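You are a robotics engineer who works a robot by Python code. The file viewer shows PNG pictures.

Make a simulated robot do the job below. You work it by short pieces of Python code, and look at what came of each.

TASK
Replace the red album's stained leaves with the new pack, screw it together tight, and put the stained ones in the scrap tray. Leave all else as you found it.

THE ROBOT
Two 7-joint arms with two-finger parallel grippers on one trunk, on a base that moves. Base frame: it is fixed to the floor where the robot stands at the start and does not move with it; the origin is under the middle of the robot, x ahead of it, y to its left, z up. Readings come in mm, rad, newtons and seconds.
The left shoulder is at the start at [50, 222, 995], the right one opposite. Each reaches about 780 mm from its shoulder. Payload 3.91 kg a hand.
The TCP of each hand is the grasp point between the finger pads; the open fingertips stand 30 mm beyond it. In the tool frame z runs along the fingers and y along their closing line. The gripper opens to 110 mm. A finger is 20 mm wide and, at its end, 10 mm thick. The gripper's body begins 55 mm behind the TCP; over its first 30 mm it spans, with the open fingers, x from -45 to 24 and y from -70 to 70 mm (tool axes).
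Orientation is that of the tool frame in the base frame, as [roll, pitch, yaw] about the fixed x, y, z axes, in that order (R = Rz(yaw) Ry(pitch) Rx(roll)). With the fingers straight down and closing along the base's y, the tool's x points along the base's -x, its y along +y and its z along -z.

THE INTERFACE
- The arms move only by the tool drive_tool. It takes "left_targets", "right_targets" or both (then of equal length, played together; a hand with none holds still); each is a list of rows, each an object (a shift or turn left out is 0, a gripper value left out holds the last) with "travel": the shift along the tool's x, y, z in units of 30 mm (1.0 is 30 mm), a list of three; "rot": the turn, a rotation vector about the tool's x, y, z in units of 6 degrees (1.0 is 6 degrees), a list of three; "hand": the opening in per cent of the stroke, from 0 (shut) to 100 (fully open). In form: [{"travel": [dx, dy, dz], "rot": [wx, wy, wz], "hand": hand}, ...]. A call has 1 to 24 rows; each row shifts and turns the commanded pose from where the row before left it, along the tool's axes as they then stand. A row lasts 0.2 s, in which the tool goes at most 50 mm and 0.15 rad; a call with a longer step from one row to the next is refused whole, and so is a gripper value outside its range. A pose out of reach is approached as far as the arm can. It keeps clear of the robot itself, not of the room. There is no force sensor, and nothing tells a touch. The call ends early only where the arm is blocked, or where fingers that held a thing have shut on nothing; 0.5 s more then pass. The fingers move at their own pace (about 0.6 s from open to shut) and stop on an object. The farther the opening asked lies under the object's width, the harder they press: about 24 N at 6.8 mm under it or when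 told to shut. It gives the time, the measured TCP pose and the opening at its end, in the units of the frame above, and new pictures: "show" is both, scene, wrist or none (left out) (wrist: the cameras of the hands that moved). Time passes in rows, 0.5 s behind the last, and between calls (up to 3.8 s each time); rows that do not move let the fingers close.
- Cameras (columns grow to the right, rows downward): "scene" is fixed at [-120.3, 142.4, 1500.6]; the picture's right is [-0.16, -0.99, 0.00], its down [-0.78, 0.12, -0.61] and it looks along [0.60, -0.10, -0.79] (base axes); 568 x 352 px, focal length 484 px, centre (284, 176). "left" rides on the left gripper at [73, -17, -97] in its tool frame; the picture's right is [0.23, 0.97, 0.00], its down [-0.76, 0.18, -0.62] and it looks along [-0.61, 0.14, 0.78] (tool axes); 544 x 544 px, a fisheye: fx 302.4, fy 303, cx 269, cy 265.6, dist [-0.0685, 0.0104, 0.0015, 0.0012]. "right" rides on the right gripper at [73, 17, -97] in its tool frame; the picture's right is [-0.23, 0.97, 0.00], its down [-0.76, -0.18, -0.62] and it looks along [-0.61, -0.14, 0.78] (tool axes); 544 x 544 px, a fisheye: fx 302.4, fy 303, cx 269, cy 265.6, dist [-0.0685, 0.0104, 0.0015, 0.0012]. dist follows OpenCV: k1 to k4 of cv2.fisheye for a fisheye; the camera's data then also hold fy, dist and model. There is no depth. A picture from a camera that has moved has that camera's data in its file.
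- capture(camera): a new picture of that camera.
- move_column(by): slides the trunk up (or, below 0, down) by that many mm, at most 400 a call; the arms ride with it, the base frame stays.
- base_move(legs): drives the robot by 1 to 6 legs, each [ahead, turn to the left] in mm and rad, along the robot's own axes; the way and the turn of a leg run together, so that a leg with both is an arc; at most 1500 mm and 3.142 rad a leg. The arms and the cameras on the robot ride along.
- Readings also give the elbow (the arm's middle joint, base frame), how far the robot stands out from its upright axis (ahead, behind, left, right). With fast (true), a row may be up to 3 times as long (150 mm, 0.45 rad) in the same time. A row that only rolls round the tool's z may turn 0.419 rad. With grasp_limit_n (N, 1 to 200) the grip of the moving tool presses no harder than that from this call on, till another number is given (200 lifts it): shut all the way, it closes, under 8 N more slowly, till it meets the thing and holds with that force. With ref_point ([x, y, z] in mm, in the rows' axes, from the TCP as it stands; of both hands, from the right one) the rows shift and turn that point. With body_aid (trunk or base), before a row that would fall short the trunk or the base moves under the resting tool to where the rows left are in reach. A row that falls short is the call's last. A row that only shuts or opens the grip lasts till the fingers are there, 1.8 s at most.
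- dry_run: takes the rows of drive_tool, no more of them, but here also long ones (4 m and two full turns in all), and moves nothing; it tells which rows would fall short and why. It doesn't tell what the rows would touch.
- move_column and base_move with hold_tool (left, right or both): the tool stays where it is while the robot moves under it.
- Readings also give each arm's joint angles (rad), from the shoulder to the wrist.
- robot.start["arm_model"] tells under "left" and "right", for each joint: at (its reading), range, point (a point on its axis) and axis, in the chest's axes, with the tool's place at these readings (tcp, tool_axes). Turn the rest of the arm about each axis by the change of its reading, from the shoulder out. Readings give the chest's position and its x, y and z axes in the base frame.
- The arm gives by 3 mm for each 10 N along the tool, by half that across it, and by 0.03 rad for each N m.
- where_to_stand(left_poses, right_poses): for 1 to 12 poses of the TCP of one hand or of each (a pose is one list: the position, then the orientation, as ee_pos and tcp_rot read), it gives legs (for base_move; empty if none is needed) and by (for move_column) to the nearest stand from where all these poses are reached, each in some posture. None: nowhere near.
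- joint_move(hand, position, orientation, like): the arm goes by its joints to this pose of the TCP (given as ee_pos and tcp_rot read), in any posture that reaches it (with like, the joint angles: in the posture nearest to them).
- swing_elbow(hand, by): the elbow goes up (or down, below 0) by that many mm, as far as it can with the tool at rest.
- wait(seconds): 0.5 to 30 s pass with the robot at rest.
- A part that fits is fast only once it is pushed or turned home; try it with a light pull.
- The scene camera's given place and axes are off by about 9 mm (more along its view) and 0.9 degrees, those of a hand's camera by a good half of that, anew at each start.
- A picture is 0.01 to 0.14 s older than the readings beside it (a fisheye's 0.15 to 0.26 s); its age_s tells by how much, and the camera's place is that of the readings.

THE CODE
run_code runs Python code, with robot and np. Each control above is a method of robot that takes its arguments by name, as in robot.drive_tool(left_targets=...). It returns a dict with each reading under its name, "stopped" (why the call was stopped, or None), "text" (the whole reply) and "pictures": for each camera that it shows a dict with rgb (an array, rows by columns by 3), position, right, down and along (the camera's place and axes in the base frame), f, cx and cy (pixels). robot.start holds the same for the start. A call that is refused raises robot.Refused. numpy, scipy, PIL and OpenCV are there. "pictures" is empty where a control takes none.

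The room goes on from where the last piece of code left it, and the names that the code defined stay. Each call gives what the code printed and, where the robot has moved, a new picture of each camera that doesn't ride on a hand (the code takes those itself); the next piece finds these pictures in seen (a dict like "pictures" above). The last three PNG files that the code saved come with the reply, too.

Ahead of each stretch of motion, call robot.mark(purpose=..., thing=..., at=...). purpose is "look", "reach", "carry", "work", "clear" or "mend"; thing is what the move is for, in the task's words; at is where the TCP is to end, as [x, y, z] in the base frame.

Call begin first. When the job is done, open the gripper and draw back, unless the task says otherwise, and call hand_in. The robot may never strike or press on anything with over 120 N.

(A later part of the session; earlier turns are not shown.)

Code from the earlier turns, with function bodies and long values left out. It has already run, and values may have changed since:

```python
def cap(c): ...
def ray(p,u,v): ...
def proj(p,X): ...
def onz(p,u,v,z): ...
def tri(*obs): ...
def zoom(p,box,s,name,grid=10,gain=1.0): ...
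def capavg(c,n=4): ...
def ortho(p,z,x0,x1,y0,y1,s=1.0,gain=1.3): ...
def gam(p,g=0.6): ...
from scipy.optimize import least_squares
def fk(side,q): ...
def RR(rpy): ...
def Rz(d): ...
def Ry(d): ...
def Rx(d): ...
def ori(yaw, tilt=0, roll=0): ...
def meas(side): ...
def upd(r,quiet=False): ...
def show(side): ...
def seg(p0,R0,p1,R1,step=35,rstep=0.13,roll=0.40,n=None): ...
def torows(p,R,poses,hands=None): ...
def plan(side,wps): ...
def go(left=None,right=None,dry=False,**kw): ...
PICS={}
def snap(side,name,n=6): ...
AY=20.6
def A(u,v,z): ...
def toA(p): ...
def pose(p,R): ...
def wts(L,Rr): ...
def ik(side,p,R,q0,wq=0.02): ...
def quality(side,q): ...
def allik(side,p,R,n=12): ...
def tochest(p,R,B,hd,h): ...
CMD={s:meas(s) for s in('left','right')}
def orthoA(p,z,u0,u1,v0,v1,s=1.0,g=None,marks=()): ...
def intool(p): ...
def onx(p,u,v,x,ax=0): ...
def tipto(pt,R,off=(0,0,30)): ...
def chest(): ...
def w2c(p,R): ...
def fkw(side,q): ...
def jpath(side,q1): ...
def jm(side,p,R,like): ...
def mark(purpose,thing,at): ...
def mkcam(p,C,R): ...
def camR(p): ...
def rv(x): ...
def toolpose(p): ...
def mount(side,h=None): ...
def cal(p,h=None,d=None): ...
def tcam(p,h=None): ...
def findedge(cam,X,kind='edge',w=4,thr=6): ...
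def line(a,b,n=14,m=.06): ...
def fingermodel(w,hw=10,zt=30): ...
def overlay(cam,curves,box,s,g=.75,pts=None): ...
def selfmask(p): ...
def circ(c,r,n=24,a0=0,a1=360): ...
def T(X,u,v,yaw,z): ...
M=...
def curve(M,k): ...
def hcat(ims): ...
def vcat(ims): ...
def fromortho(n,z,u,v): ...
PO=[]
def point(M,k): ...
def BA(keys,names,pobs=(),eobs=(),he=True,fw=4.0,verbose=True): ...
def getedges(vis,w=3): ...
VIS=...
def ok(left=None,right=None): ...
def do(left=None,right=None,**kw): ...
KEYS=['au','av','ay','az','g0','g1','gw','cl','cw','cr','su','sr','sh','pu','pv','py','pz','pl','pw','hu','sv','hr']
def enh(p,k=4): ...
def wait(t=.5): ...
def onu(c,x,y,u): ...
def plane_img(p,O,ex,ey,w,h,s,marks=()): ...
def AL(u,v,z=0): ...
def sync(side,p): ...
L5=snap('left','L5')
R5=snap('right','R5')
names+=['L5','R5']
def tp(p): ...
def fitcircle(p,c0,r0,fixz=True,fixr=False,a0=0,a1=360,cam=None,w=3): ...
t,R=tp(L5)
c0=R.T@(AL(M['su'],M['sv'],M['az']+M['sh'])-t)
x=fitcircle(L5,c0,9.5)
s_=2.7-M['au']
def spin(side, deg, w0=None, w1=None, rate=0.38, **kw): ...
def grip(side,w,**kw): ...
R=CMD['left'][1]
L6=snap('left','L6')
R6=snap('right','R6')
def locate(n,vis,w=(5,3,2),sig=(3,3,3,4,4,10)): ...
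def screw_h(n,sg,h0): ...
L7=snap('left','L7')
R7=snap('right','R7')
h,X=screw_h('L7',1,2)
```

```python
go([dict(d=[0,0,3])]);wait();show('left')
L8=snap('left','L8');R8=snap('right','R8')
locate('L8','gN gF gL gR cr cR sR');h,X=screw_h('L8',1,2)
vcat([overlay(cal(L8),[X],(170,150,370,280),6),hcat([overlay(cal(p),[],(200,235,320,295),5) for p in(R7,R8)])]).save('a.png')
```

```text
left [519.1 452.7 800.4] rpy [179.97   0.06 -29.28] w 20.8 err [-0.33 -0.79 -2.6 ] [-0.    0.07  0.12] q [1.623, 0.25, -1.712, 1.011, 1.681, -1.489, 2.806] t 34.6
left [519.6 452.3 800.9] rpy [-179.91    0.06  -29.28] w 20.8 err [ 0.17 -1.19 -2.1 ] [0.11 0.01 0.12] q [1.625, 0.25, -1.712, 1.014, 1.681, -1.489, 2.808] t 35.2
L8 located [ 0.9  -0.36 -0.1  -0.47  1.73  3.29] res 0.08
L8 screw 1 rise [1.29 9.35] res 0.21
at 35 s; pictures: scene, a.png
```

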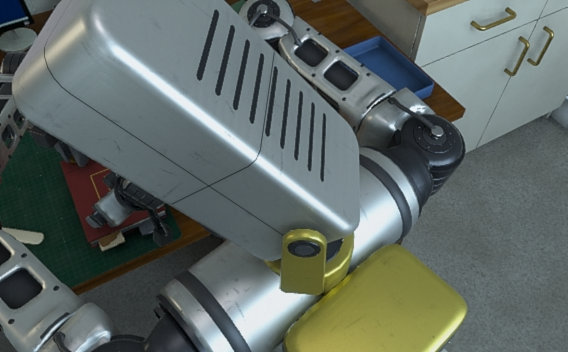

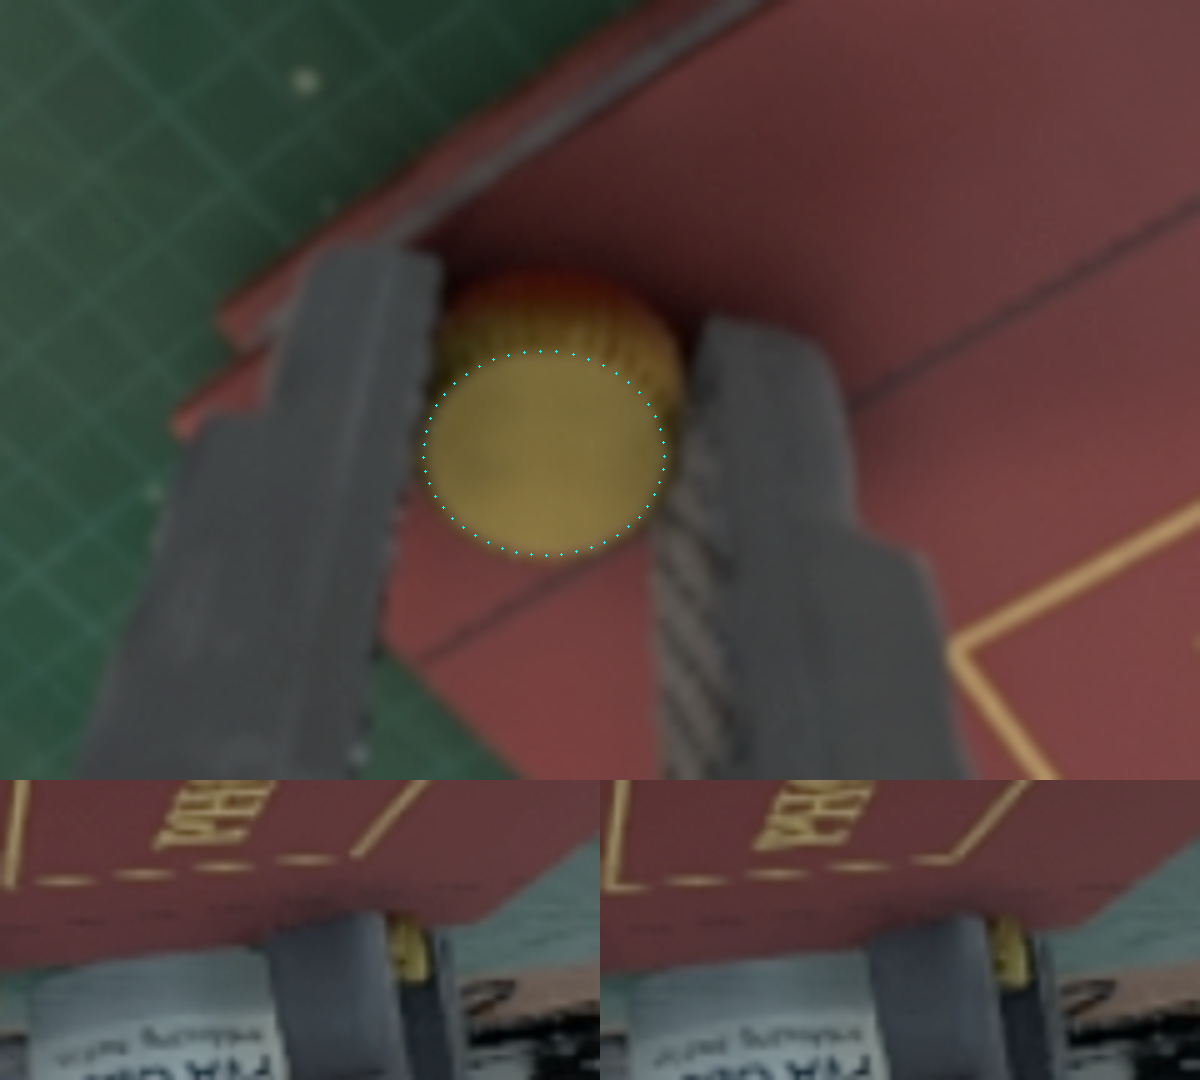

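```python
go([dict(d=[0,0,-2.7],w=32,n=2)])
spin('left',-322,w1=0);go([dict(d=[0,0,2.7])]);spin('left',322);wait();show('left')
L9=snap('left','L9');R9=snap('right','R9')
locate('L9','gN gF gL gR cr cR sR');h,X=screw_h('L9',1,3)
vcat([overlay(cal(L9),[X],(170,150,370,280),6),hcat([overlay(cal(p),[],(200,235,320,295),5) for p in(R7,R9)])]).save('a.png')
```

```text
left [520.3 451.7 798.1] rpy [-179.74    0.    -29.28] w 32.4 err [ 0.87 -1.79 -2.2 ] [ 0.23 -0.13  0.12] q [1.621, 0.25, -1.712, 1.018, 1.677, -1.485, 2.812] t 36.5
left [518.7 453.7 799.9] rpy [-179.79    0.06    8.48] w 21.0 err [-0.73  0.21 -0.4 ] [ 0.2   0.09 -0.12] q [1.587, 0.253, -1.627, 1.012, 1.607, -1.538, -2.813] t 40.8
left [519.  451.6 800.5] rpy [-179.74    0.17    8.59] w 21.0 err [-0.43 -1.89 -2.5 ] [ 0.23  0.21 -0.01] q [1.588, 0.255, -1.625, 1.016, 1.607, -1.539, -2.81] t 41.5
left [519.  452.6 800.2] rpy [179.91  -0.06 -28.93] w 20.9 err [-0.43 -0.89 -2.8 ] [-0.11 -0.01  0.47] q [1.639, 0.25, -1.724, 1.011, 1.7, -1.491, 2.808] t 45.0
left [519.  452.7 800.1] rpy [179.91  -0.06 -29.05] w 20.9 err [-0.43 -0.79 -2.9 ] [-0.11 -0.01  0.35] q [1.639, 0.248, -1.724, 1.011, 1.7, -1.491, 2.806] t 45.5
L9 located [ 0.32  0.42  0.76 -0.16  0.95  5.09] res 0.06
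L9 screw 1 rise [1.97 9.37] res 0.25
at 45 s; pictures: scene, a.png
```

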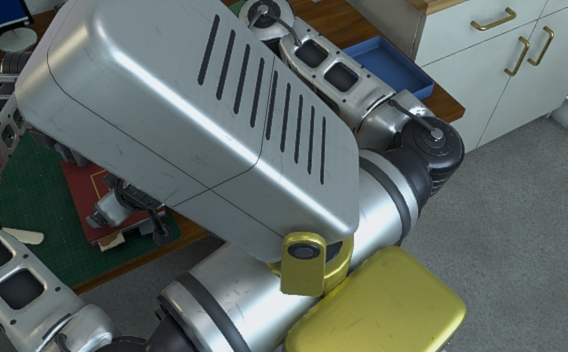

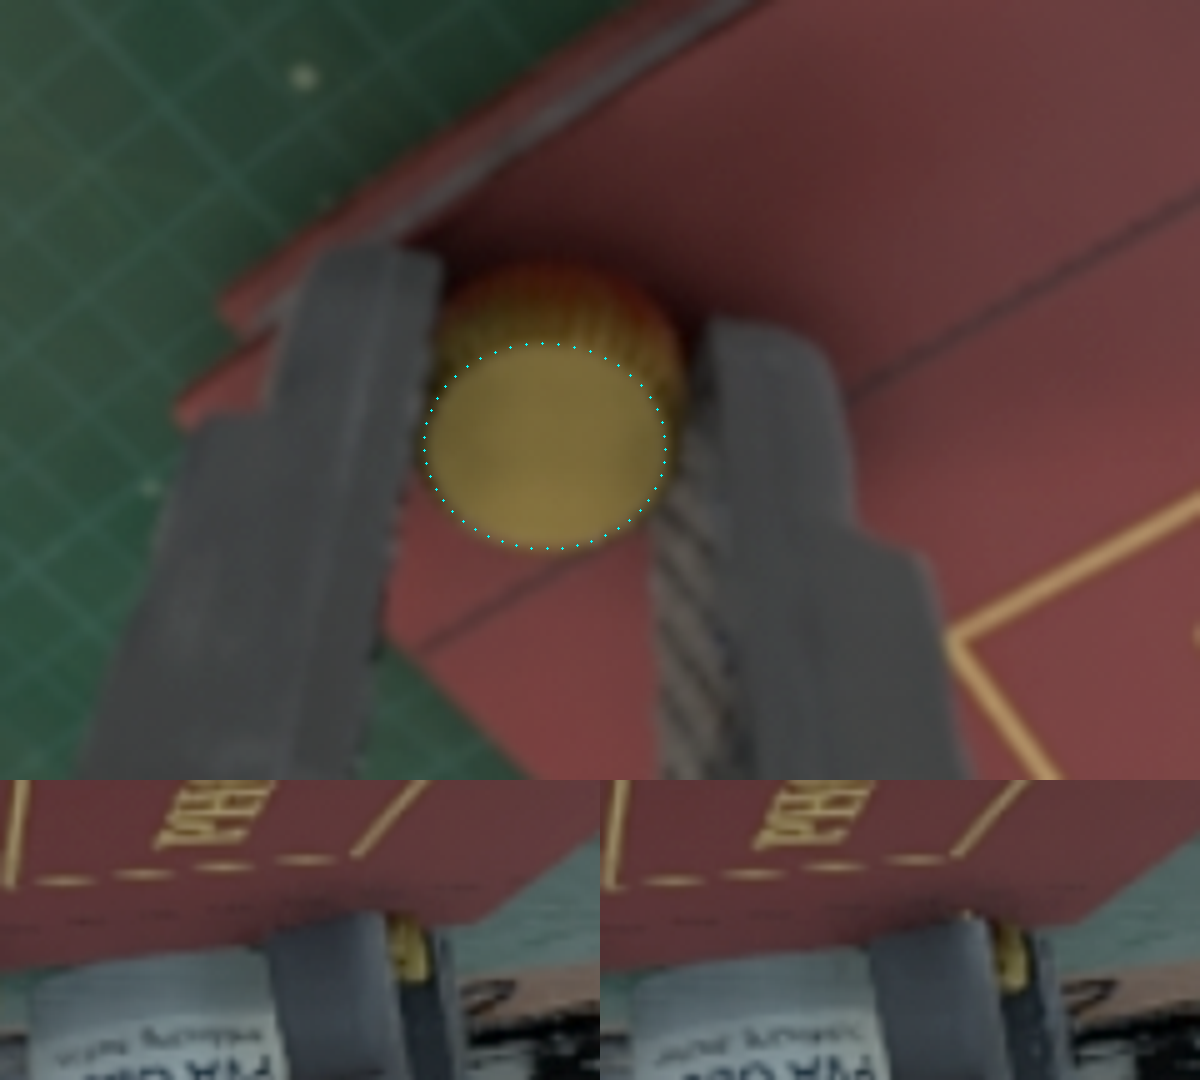

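```python
def stroke(sg,h0,tag,lead=2.5):
    go([dict(d=[0,0,-lead+.7],w=32,n=1)])
    spin('left',-322,w0=32,w1=0);go([dict(d=[0,0,lead])]);spin('left',322);wait()
    p=snap('left','L'+tag);q=snap('right','R'+tag)
    locate('L'+tag,'gN gF gL gR cr '+('cR sR' if sg>0 else 'cR sL'));h,X=screw_h('L'+tag,sg,h0)
    vcat([overlay(cal(p),[X],(170,150,370,280),6),overlay(cal(q),[],(160,235,320,295),7)]).save('a.png');print(toA(tp(p)[0]))
    return h
h=stroke(1,2.7,'10')
```

```text
left [519.9 451.3 801.1] rpy [179.91  -0.06 -29.05] w 31.7 err [ 0.47 -2.19 -0.1 ] [-0.11 -0.01  0.35] q [1.637, 0.248, -1.723, 1.011, 1.7, -1.491, 2.808] t 46.5
left [519.9 451.5 801.6] rpy [-179.85    0.23    8.54] w 20.8 err [ 0.47 -1.99  0.4 ] [ 0.11  0.25 -0.06] q [1.593, 0.25, -1.63, 1.007, 1.618, -1.541, -2.813] t 50.6
left [519.9 451.5 801.6] rpy [-179.97    0.23    8.54] w 20.8 err [ 0.47 -1.99 -2.1 ] [-0.    0.23 -0.06] q [1.593, 0.251, -1.63, 1.011, 1.618, -1.541, -2.813] t 51.0
left [519.4 451.2 803.1] rpy [-179.91    0.11  -28.93] w 20.8 err [-0.03 -2.29 -0.6 ] [0.14 0.06 0.47] q [1.641, 0.248, -1.726, 1.014, 1.7, -1.491, 2.813] t 54.7
L10 located [ 0.93  1.01 -0.16 -0.18  0.53  7.19] res 0.05
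L10 screw 1 rise [2.8  9.35] res 0.25
[185.89  45.52 802.79]
at 55 s; pictures: scene, a.png
```

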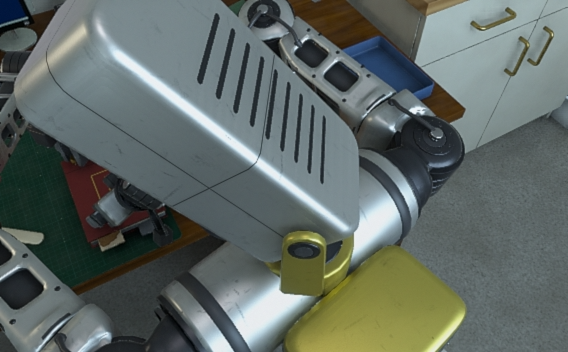

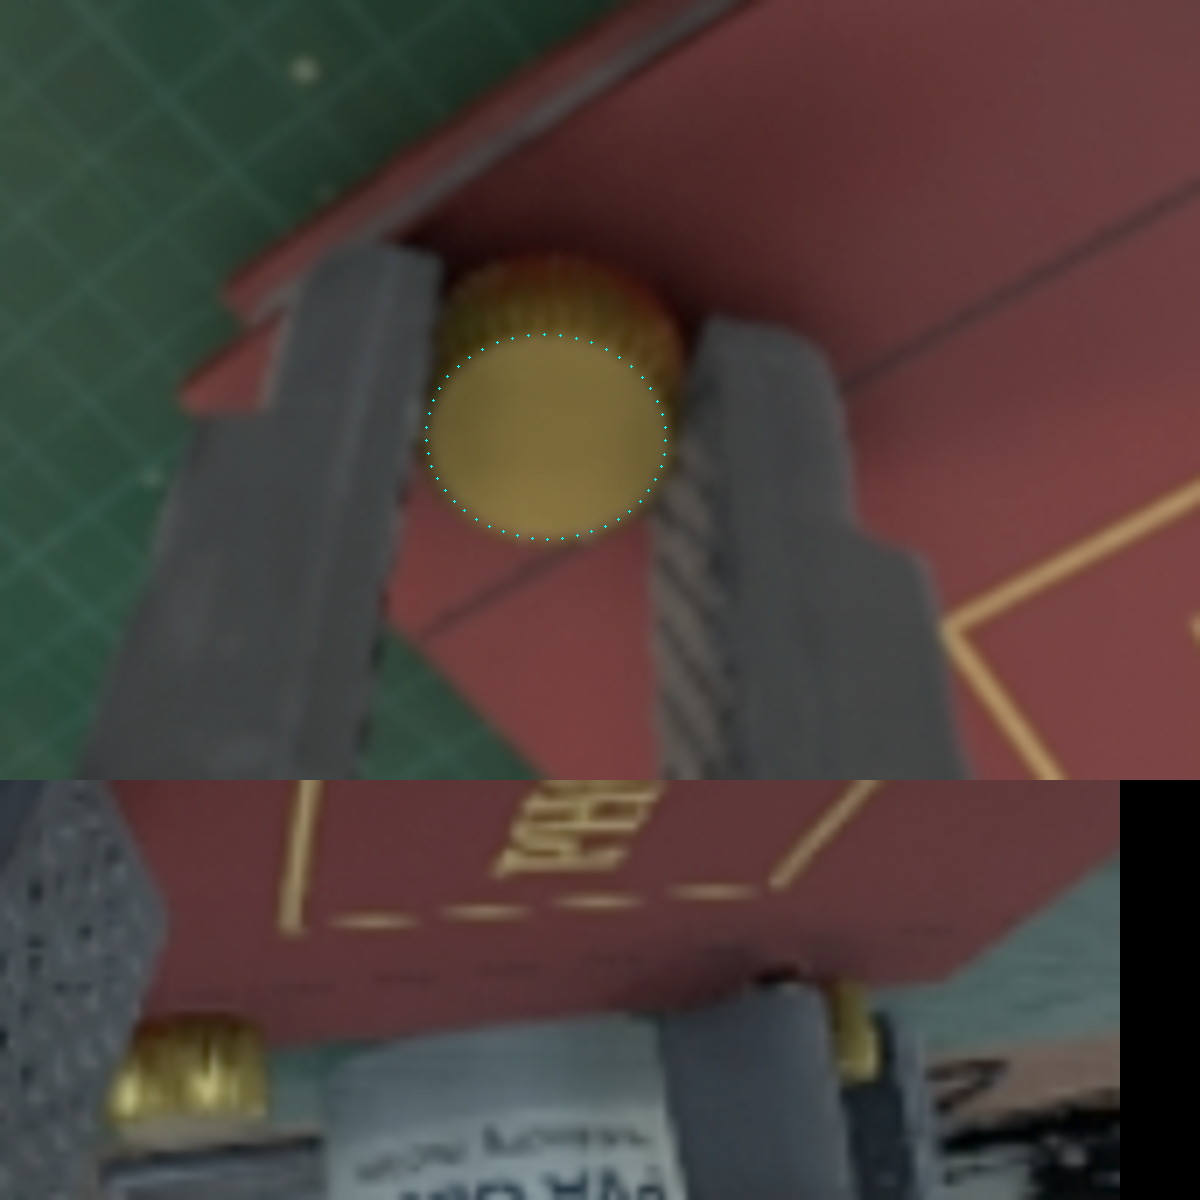

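```python
def check(sg,h0,tag):
    wait();p=snap('left','L'+tag);q=snap('right','R'+tag)
    locate('L'+tag,'gN gF gL gR cr '+('cR sR' if sg>0 else 'cR'));h,X=screw_h('L'+tag,sg,h0)
    vcat([overlay(cal(p),[X],(170,150,370,280),6),overlay(cal(q),[],(160,235,320,295),7)]).save('a.png');print(toA(tp(p)[0]));show('left')
    return h
go([dict(d=[0,0,3])]);h=check(1,3.5,'11')
```

```text
left [519.  451.8 804.7] rpy [-179.79    0.11  -29.16] w 20.8 err [-0.43 -1.69 -2.  ] [ 0.24 -0.    0.24] q [1.644, 0.25, -1.724, 1.018, 1.7, -1.494, 2.812] t 55.8
L11 located [ 0.69  1.26 -1.59 -1.78  7.88 10.53] res 0.08
L11 screw 1 rise [3.04 9.35] res 0.24
[186.13  45.48 803.12]
left [519.  451.8 804.8] rpy [-179.79    0.11  -29.28] w 20.8 err [-0.43 -1.69 -1.9 ] [ 0.24 -0.    0.12] q [1.644, 0.25, -1.724, 1.018, 1.698, -1.494, 2.812] t 56.3
at 56 s; pictures: scene, a.png
```

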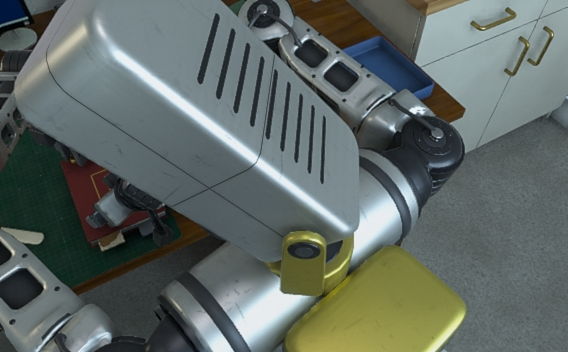

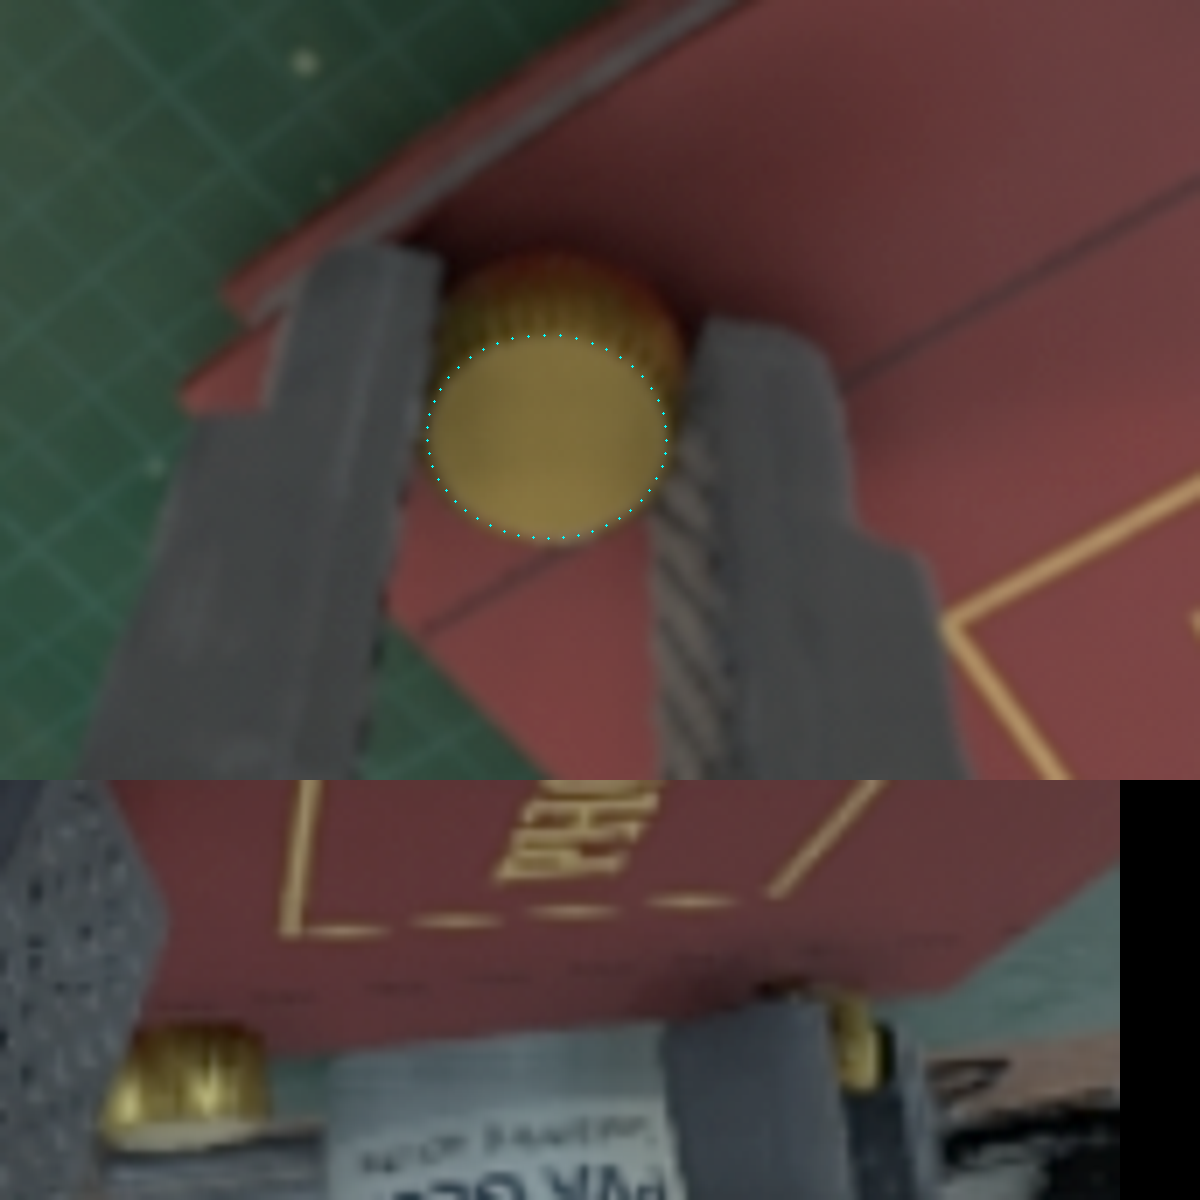

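```python
def stroke(sg,h0,tag,down,lead=3.0):
    go([dict(d=[0,0,-down],n=1)])
    spin('left',-322,w0=32,w1=0);go([dict(d=[0,0,lead])]);spin('left',322)
    return check(sg,h0,tag)
h=stroke(1,3.8,'12',4.0)
```

```text
left [518.5 451.  802.9] rpy [179.91   0.06 -29.16] w 20.8 err [-0.93 -2.49  0.2 ] [-0.05  0.09  0.24] q [1.639, 0.248, -1.723, 1.011, 1.698, -1.494, 2.806] t 56.7
left [517.6 451.1 804. ] rpy [-179.91    0.06    8.59] w 20.8 err [-1.83 -2.39  1.3 ] [ 0.08  0.07 -0.01] q [1.571, 0.257, -1.593, 1.018, 1.583, -1.553, -2.81] t 61.0
left [517.7 451.1 804. ] rpy [-179.91    0.17    8.59] w 20.8 err [-1.73 -2.39 -1.7 ] [ 0.06  0.18 -0.01] q [1.571, 0.253, -1.593, 1.014, 1.583, -1.555, -2.81] t 61.4
left [518.8 451.7 805.6] rpy [-179.85    0.17  -29.28] w 20.8 err [-0.63 -1.79 -0.1 ] [0.21 0.08 0.12] q [1.641, 0.251, -1.717, 1.021, 1.691, -1.496, 2.813] t 64.9
L12 located [ 1.56 -1.31 -0.29 -0.16 -0.53  1.12] res 0.05
L12 screw 1 rise [2.93 8.46] res 0.76
[185.3   43.6  806.03]
left [518.8 451.8 805.8] rpy [-179.85    0.17  -29.39] w 20.8 err [-0.63 -1.69  0.1 ] [0.21 0.08 0.01] q [1.641, 0.251, -1.717, 1.021, 1.693, -1.496, 2.81] t 65.4
at 65 s; pictures: scene, a.png
```

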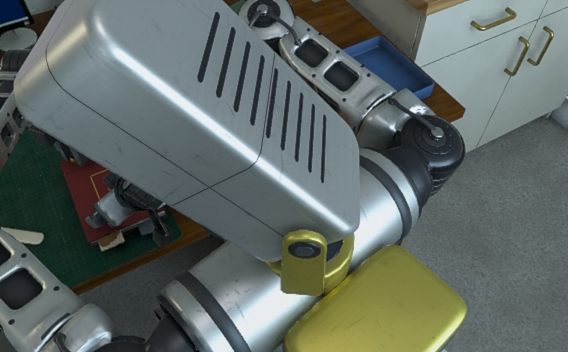

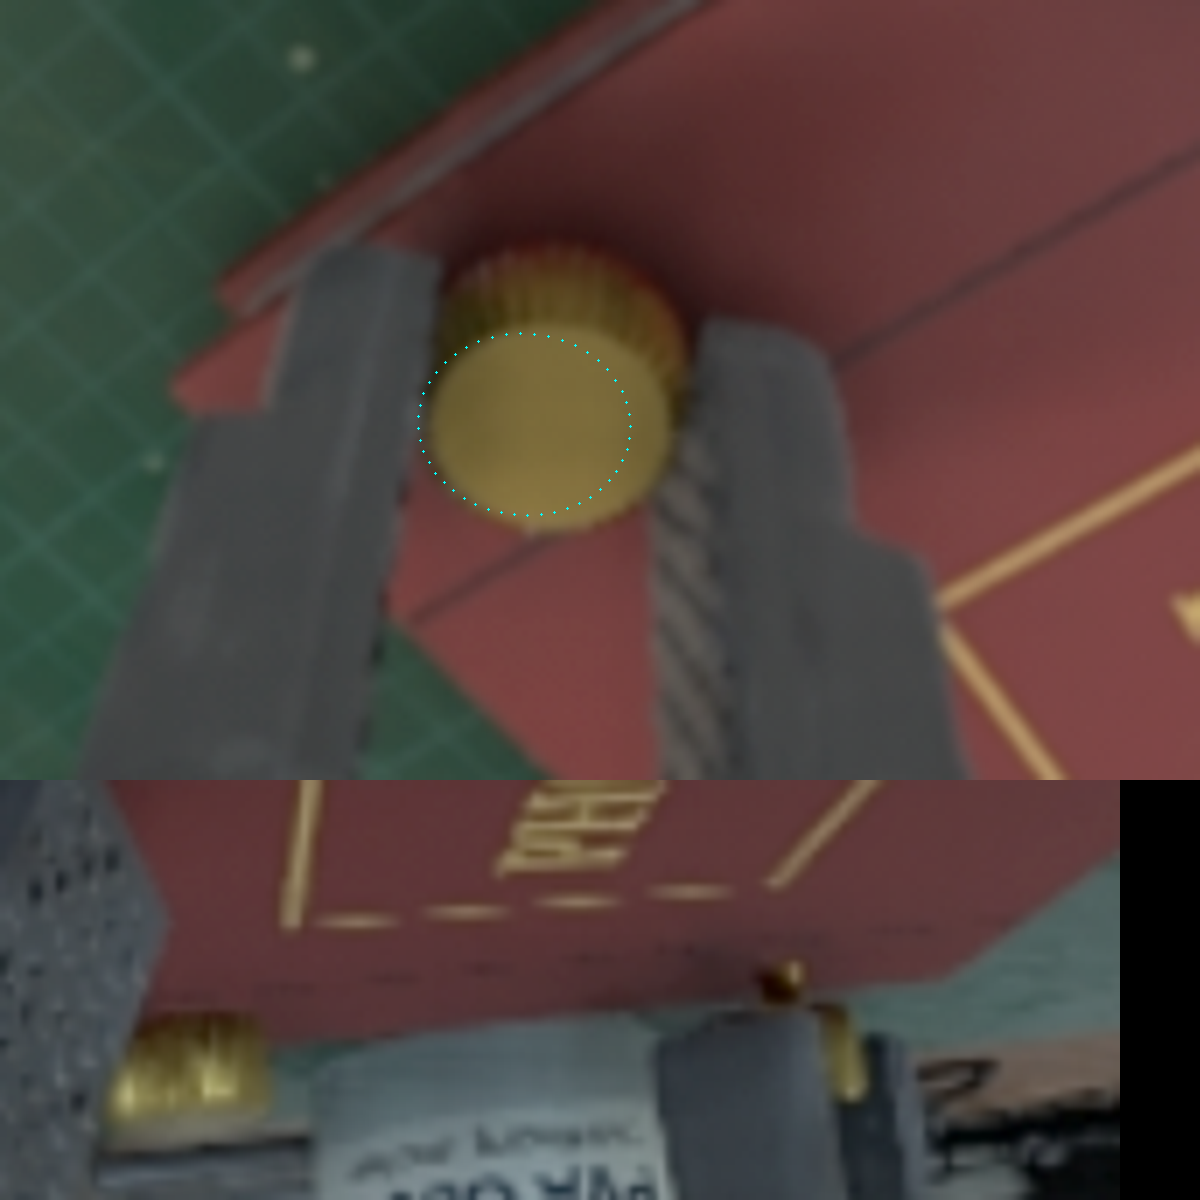

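```python
mark('carry',"red album's left screw",AL(184,65,818))
go([dict(d=[0,0,10],n=2),dict(p=AL(184,65,818),R=ori(AY+30),rstep=.145)]);wait()
L13=snap('left','L13');R13=snap('right','R13',10)
vcat([overlay(cal(L13),[],(130,120,370,280),5),overlay(cal(R13),[],(220,235,340,305),10)]).save('a.png')
```

```text
left [509.  473.6 817.8] rpy [-179.85    0.   -129.32] w 20.8 err [-1.69 -2.84 -0.2 ] [-0.09 -0.11  0.08] q [1.644, 0.304, -1.662, 1.021, 1.669, -1.545, 1.019] t 68.7
at 69 s; pictures: scene, a.png
```

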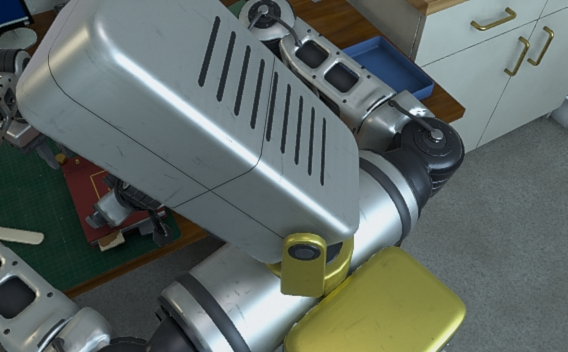

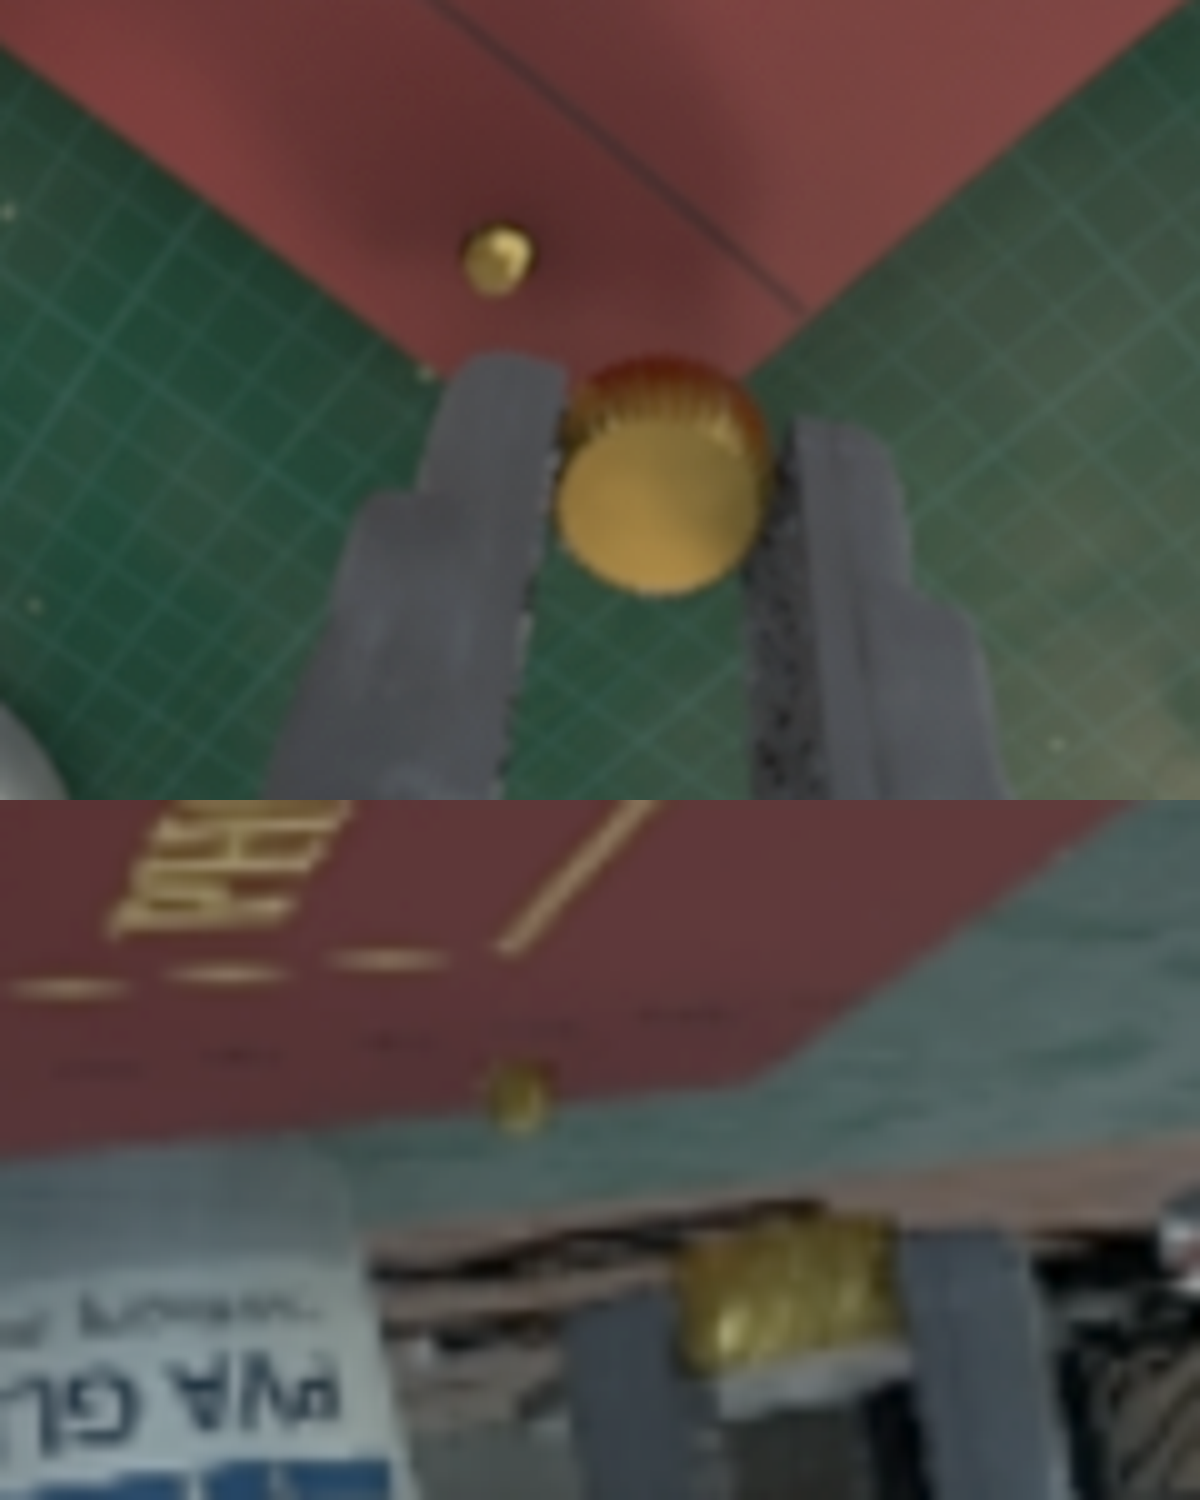

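```python
x=fitcircle(L13,[0,0,22.5],9.38,fixz=False,fixr=True);print('cap in tool',x, fitcircle(L13,[0,0,22.5],9.38))
hcat([orthoA(enh(cal(PICS[n]),1.5),744.3,-80,320,60,420,1.4) for n in('L0','L2','L3')]).save('a.png')
# mat height from white specks
def blob(p,uv,r=4):
    g_=p['rgb'].astype(float).sum(2);u,v=uv
    for _ in range(4):
        ui,vi=int(round(u)),int(round(v));w=g_[vi-r:vi+r+1,ui-r:ui+r+1];w=np.clip(w-(np.median(w)*.6+w.max()*.4),0,None);yy,xx=np.mgrid[-r:r+1,-r:r+1];u=ui+(w*xx).sum()/w.sum();v=vi+(w*yy).sum()/w.sum()
    return u,v
for X,ns in((A(211,118,744),['L3','L4','L5','L6']),(A(92,108,744),['L3','L4','L1']),(A(232,-7,744),['L3','L4','L5']),(A(215,52,744),['L4','L5','L6'])):
    r=tri(*[(cal(PICS[n],d=np.zeros(6) if n=='L6' else None),*blob(PICS[n],proj(cal(PICS[n]),X)[0])) for n in ns]);print(toA(r[0]),r[1])
```

```text
cap in tool [ 1.05  0.15 20.63  9.38] [-0.05  0.34 22.5   9.52]
[210.53 119.6  743.42] [0.26, 0.1, 0.28, 0.48]
[ 91.19 107.51 743.28] [0.23, 0.15, 0.26]
[232.11  -6.61 742.99] [0.09, 0.11, 0.13]
[213.87  53.51 744.15] [0.21, 0.38, 0.42]
at 69 s; pictures: a.png
```

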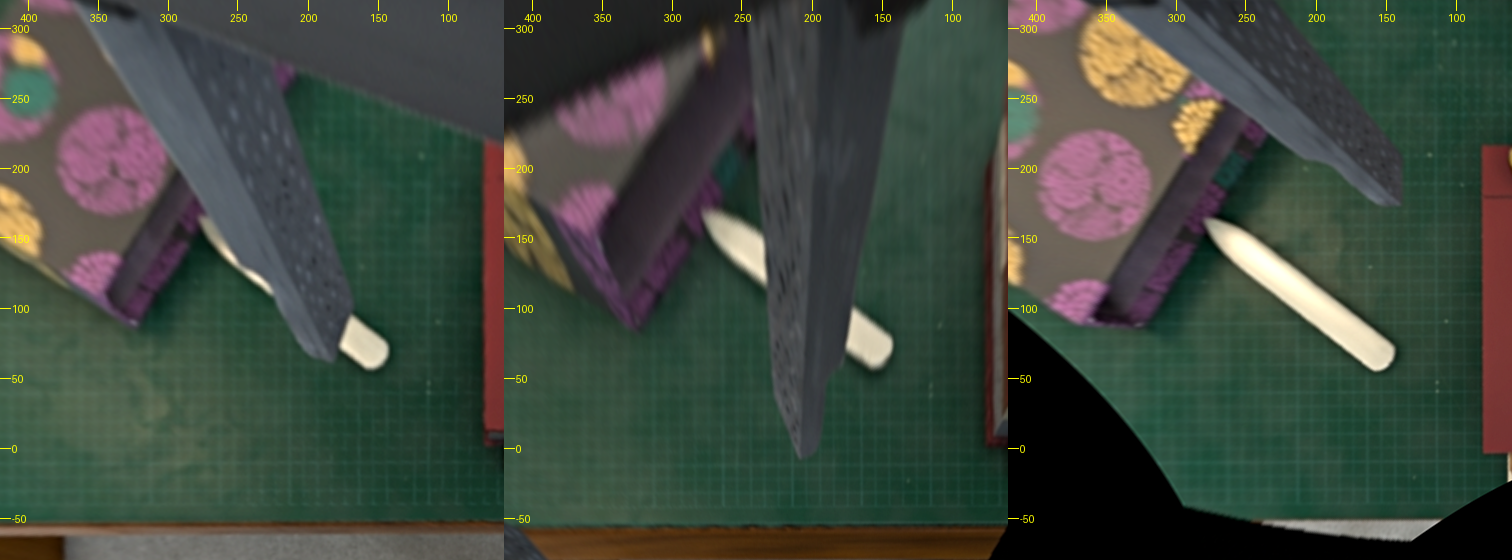

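```python
sync('left',L13)
mark('carry',"red album's left screw cap",A(205,135,777.5))
do([dict(p=A(205,135,795),R=ori(AY-75),rstep=.145),dict(p=A(205,135,780),n=2),dict(p=A(205,135,777.3),n=2)]);grip('left',36);wait()
L14=snap('left','L14')
t,R=toolpose(L14);c0=R.T@(A(205,135,755.7)-t);x=fitcircle(L14,c0,9.4);print(x);CAP1=t+R@x[:3];print('cap1',toA(CAP1))
overlay(tcam(L14),[circ(x[:3],x[3],40)],(170,160,350,300),4).save('b.png')
sync('left',L14)
mark('reach',"red album's right screw",AL(183.4,-40,799))
do([dict(p=A(205,135,800),n=1),dict(p=A(200,110,822),R=ori(AY-95),rstep=.145),dict(p=AL(182.8,-40,820),R=ori(AY-192),rstep=.145),dict(p=AL(182.8,-40,800),n=3)]);wait()
L15=snap('left','L15');R15=snap('right','R15')
locate('L15','gF gL gR cr cL sR')
t,R=tp(L15);c0=R.T@(AL(M['su'],-M['sv'],M['az']+M['sh'])-t);x=fitcircle(L15,c0,9.4);print(c0,x)
vcat([overlay(cal(L15),[curve(M,k) for k in'gF gL gR cr cF cL sR180'.split()],(70,130,370,300),4),overlay(cal(R15),[],(160,235,320,295),7)]).save('a.png')
```

```text
left [507.1 543.7 777. ] rpy [179.97   0.   125.31] w 20.8 err [ 1.71  0.5  -0.3 ] [ 0.02 -0.03 -0.29] q [1.543, 0.291, -1.635, 0.756, 1.604, -1.503, -1.07] t 72.8
left [507.  543.4 777.2] rpy [179.97   0.   125.31] w 35.7 err [ 1.61  0.2  -0.1 ] [ 0.02 -0.03 -0.29] q [1.543, 0.293, -1.635, 0.759, 1.604, -1.503, -1.068] t 73.4
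[ 1.25 -0.22 21.72  9.6 ]
cap1 [205.42 136.28 755.7 ]
left [548.2 378.8 798.1] rpy [-179.74    0.17    8.88] w 35.7 err [ 1.34  0.94 -1.9 ] [0.23 0.21 0.28] q [1.574, 0.065, -1.613, 0.929, 1.597, -1.545, -2.7] t 78.1
L15 located [ 1.44  0.59 -0.16  0.63 -0.75  3.36] res 0.17
[-1.57  0.26 19.36] [-1.51  0.28 19.36  9.39]
at 79 s; pictures: scene, b.png, a.png
```

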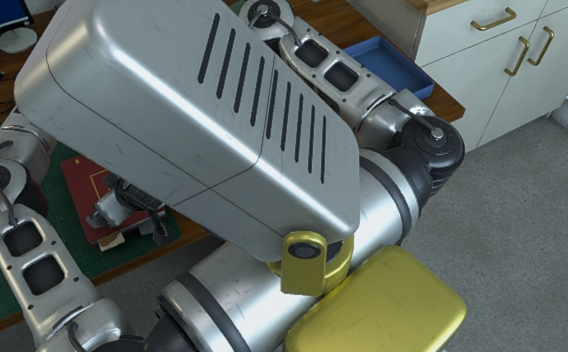

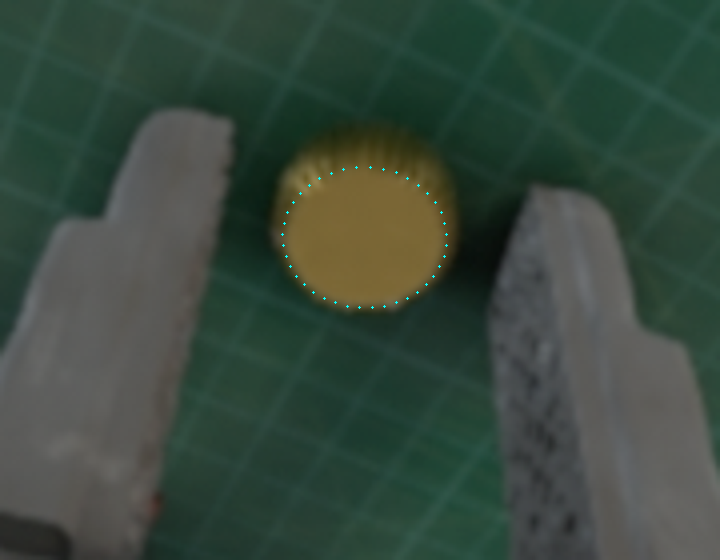

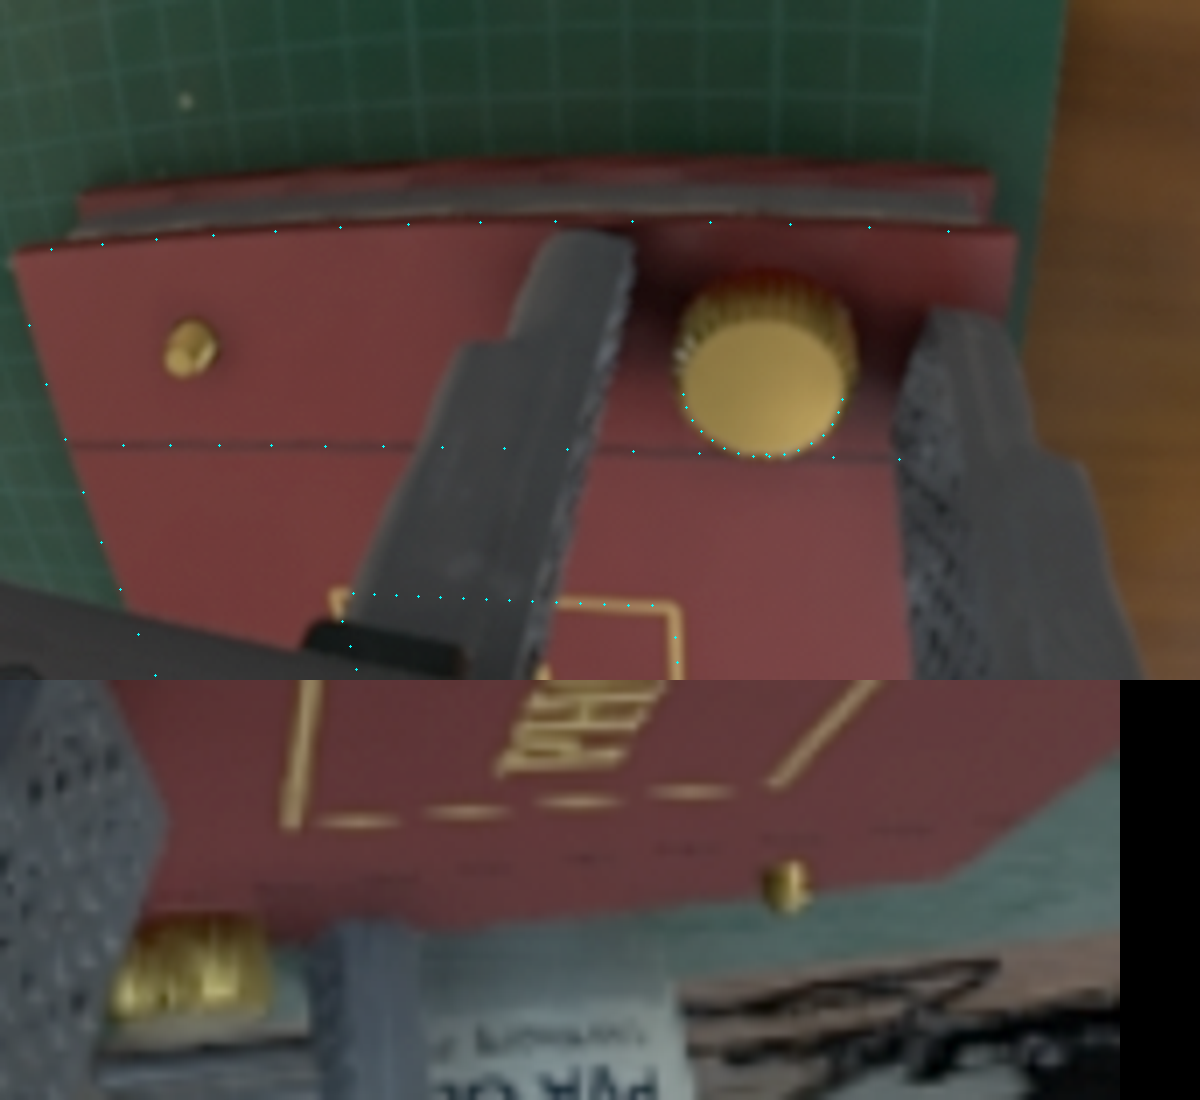

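```python
CMD['left']=toolpose(L15);R=CMD['left'][1]
mark('work',"red album's right screw",AL(182.5,-40,804))
go([dict(d=R@[-1.5,.3,-.3])]);grip('left',0);spin('left',314)
for i in range(3):
    go([dict(d=[0,0,.7],w=32)]);spin('left',-322,w0=32,w1=0);spin('left',322)
h=check(-1,2.8,'16')
```

```text
left [546.5 377.  798.8] rpy [-179.74    0.17    8.88] w 35.7 err [ 0.46 -0.44 -0.29] [ 0.01 -0.02 -0.06] q [1.574, 0.073, -1.613, 0.946, 1.597, -1.545, -2.691] t 79.2
left [546.5 376.7 798.9] rpy [-179.74    0.11    8.88] w 21.1 err [ 0.46 -0.74 -0.19] [ 0.02 -0.08 -0.06] q [1.576, 0.075, -1.613, 0.948, 1.597, -1.545, -2.69] t 79.8
left [546.2 378.2 799.5] rpy [179.91   0.4  -36.9 ] w 21.1 err [0.16 0.76 0.41] [-0.06  0.15  0.17] q [1.63, 0.068, -1.717, 0.942, 1.702, -1.497, 2.784] t 83.3
left [545.7 377.9 798.9] rpy [179.97   0.34 -37.47] w 32.0 err [-0.34  0.46 -0.89] [-0.05  0.07 -0.41] q [1.63, 0.07, -1.716, 0.948, 1.7, -1.497, 2.78] t 84.1
left [547.4 378.2 799.1] rpy [-179.97    0.23    0.69] w 21.0 err [ 1.36  0.76 -0.69] [-0.2   0.   -0.25] q [1.573, 0.072, -1.607, 0.942, 1.595, -1.546, -2.84] t 88.1
left [546.8 378.2 799.8] rpy [-179.85    0.23  -37.13] w 21.0 err [0.76 0.76 0.01] [ 0.03 -0.14 -0.06] q [1.644, 0.066, -1.738, 0.946, 1.724, -1.484, 2.78] t 91.5
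left [546.4 377.8 799.6] rpy [-179.91    0.23  -37.13] w 32.1 err [ 0.36  0.36 -0.89] [-0.02 -0.1  -0.06] q [1.642, 0.068, -1.738, 0.949, 1.723, -1.484, 2.782] t 92.1
left [546.5 377.9 800. ] rpy [179.97   0.23   0.46] w 20.8 err [ 0.46  0.46 -0.49] [-0.26  0.   -0.48] q [1.59, 0.072, -1.63, 0.942, 1.621, -1.541, -2.843] t 96.2
left [546.8 377.8 801.3] rpy [179.91   0.34 -37.07] w 20.8 err [0.76 0.36 0.81] [-0.09  0.1  -0.01] q [1.63, 0.066, -1.717, 0.939, 1.705, -1.497, 2.779] t 99.7
left [546.7 377.4 801.2] rpy [179.91   0.34 -37.07] w 31.9 err [ 0.66 -0.04  0.01] [-0.09  0.1  -0.01] q [1.632, 0.068, -1.717, 0.944, 1.703, -1.497, 2.784] t 100.2
left [545.5 378.4 802. ] rpy [-179.62   -0.11    0.52] w 20.7 err [-0.54  0.96  0.81] [ 0.15 -0.34 -0.42] q [1.576, 0.079, -1.595, 0.96, 1.585, -1.555, -2.829] t 104.3
left [546.7 378.  802.9] rpy [179.91   0.   -36.96] w 20.6 err [0.66 0.56 1.71] [-0.3  -0.17  0.11] q [1.644, 0.07, -1.733, 0.949, 1.724, -1.489, 2.786] t 107.8
L16 located [ 0.83  0.93 -0.37  0.12 -0.07  4.18] res 0.12
L16 screw -1 rise [4.08 9.26] res 0.26
[185.53 -33.46 802.27]
left [546.7 378.  802.9] rpy [179.91   0.   -36.96] w 20.6 err [0.66 0.56 1.71] [-0.3  -0.17  0.11] q [1.644, 0.07, -1.733, 0.949, 1.723, -1.489, 2.786] t 108.3
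at 108 s; pictures: scene, a.png
```

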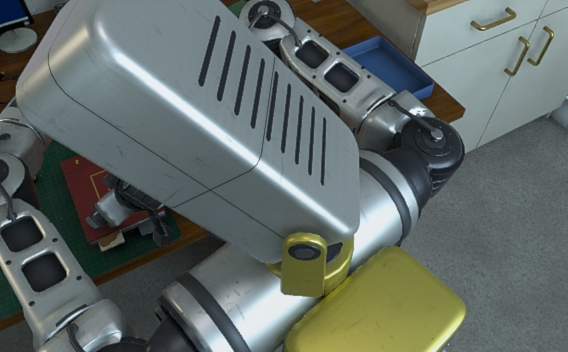

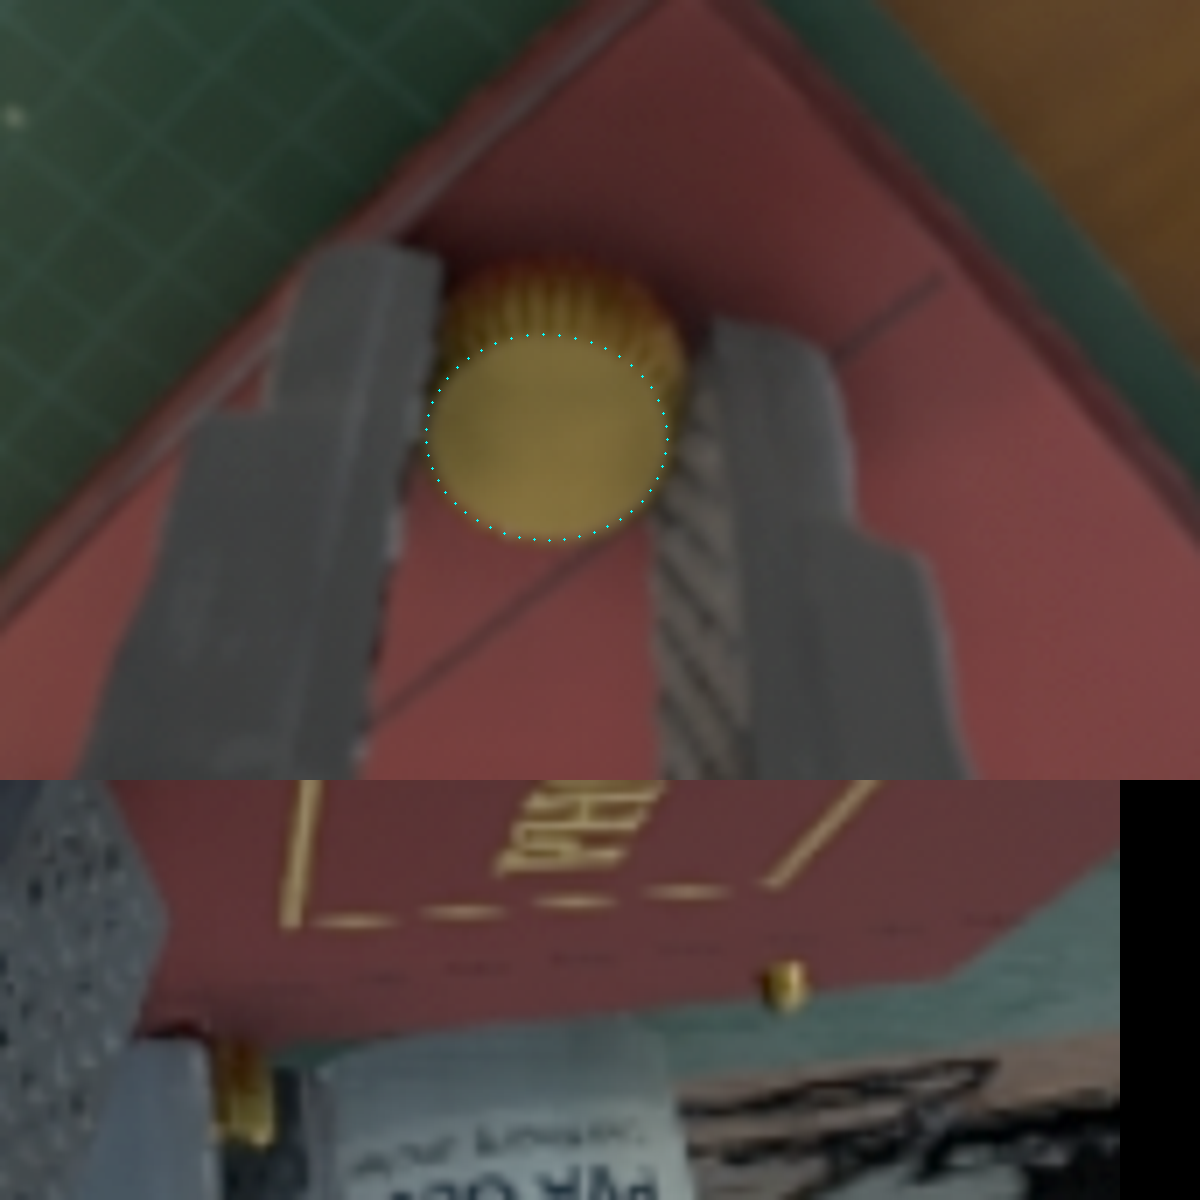

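```python
go([dict(d=[0,0,4.5],n=2)]);h=check(-1,5,'17')
```

```text
left [546.7 378.  803.2] rpy [179.91   0.11 -37.01] w 20.6 err [ 0.66  0.56 -2.49] [-0.23 -0.08  0.05] q [1.646, 0.07, -1.731, 0.948, 1.724, -1.492, 2.782] t 108.9
L17 located [ 0.72  0.26 -0.7   0.02 -0.18  3.17] res 0.08
L17 screw -1 rise [4.33 9.26] res 0.17
[185.81 -33.66 802.96]
left [547.7 377.9 802.8] rpy [179.97   0.29 -37.07] w 20.6 err [ 1.66  0.46 -2.89] [-0.08  0.02 -0.01] q [1.646, 0.068, -1.731, 0.948, 1.723, -1.492, 2.782] t 109.4
at 109 s; pictures: scene, a.png
```

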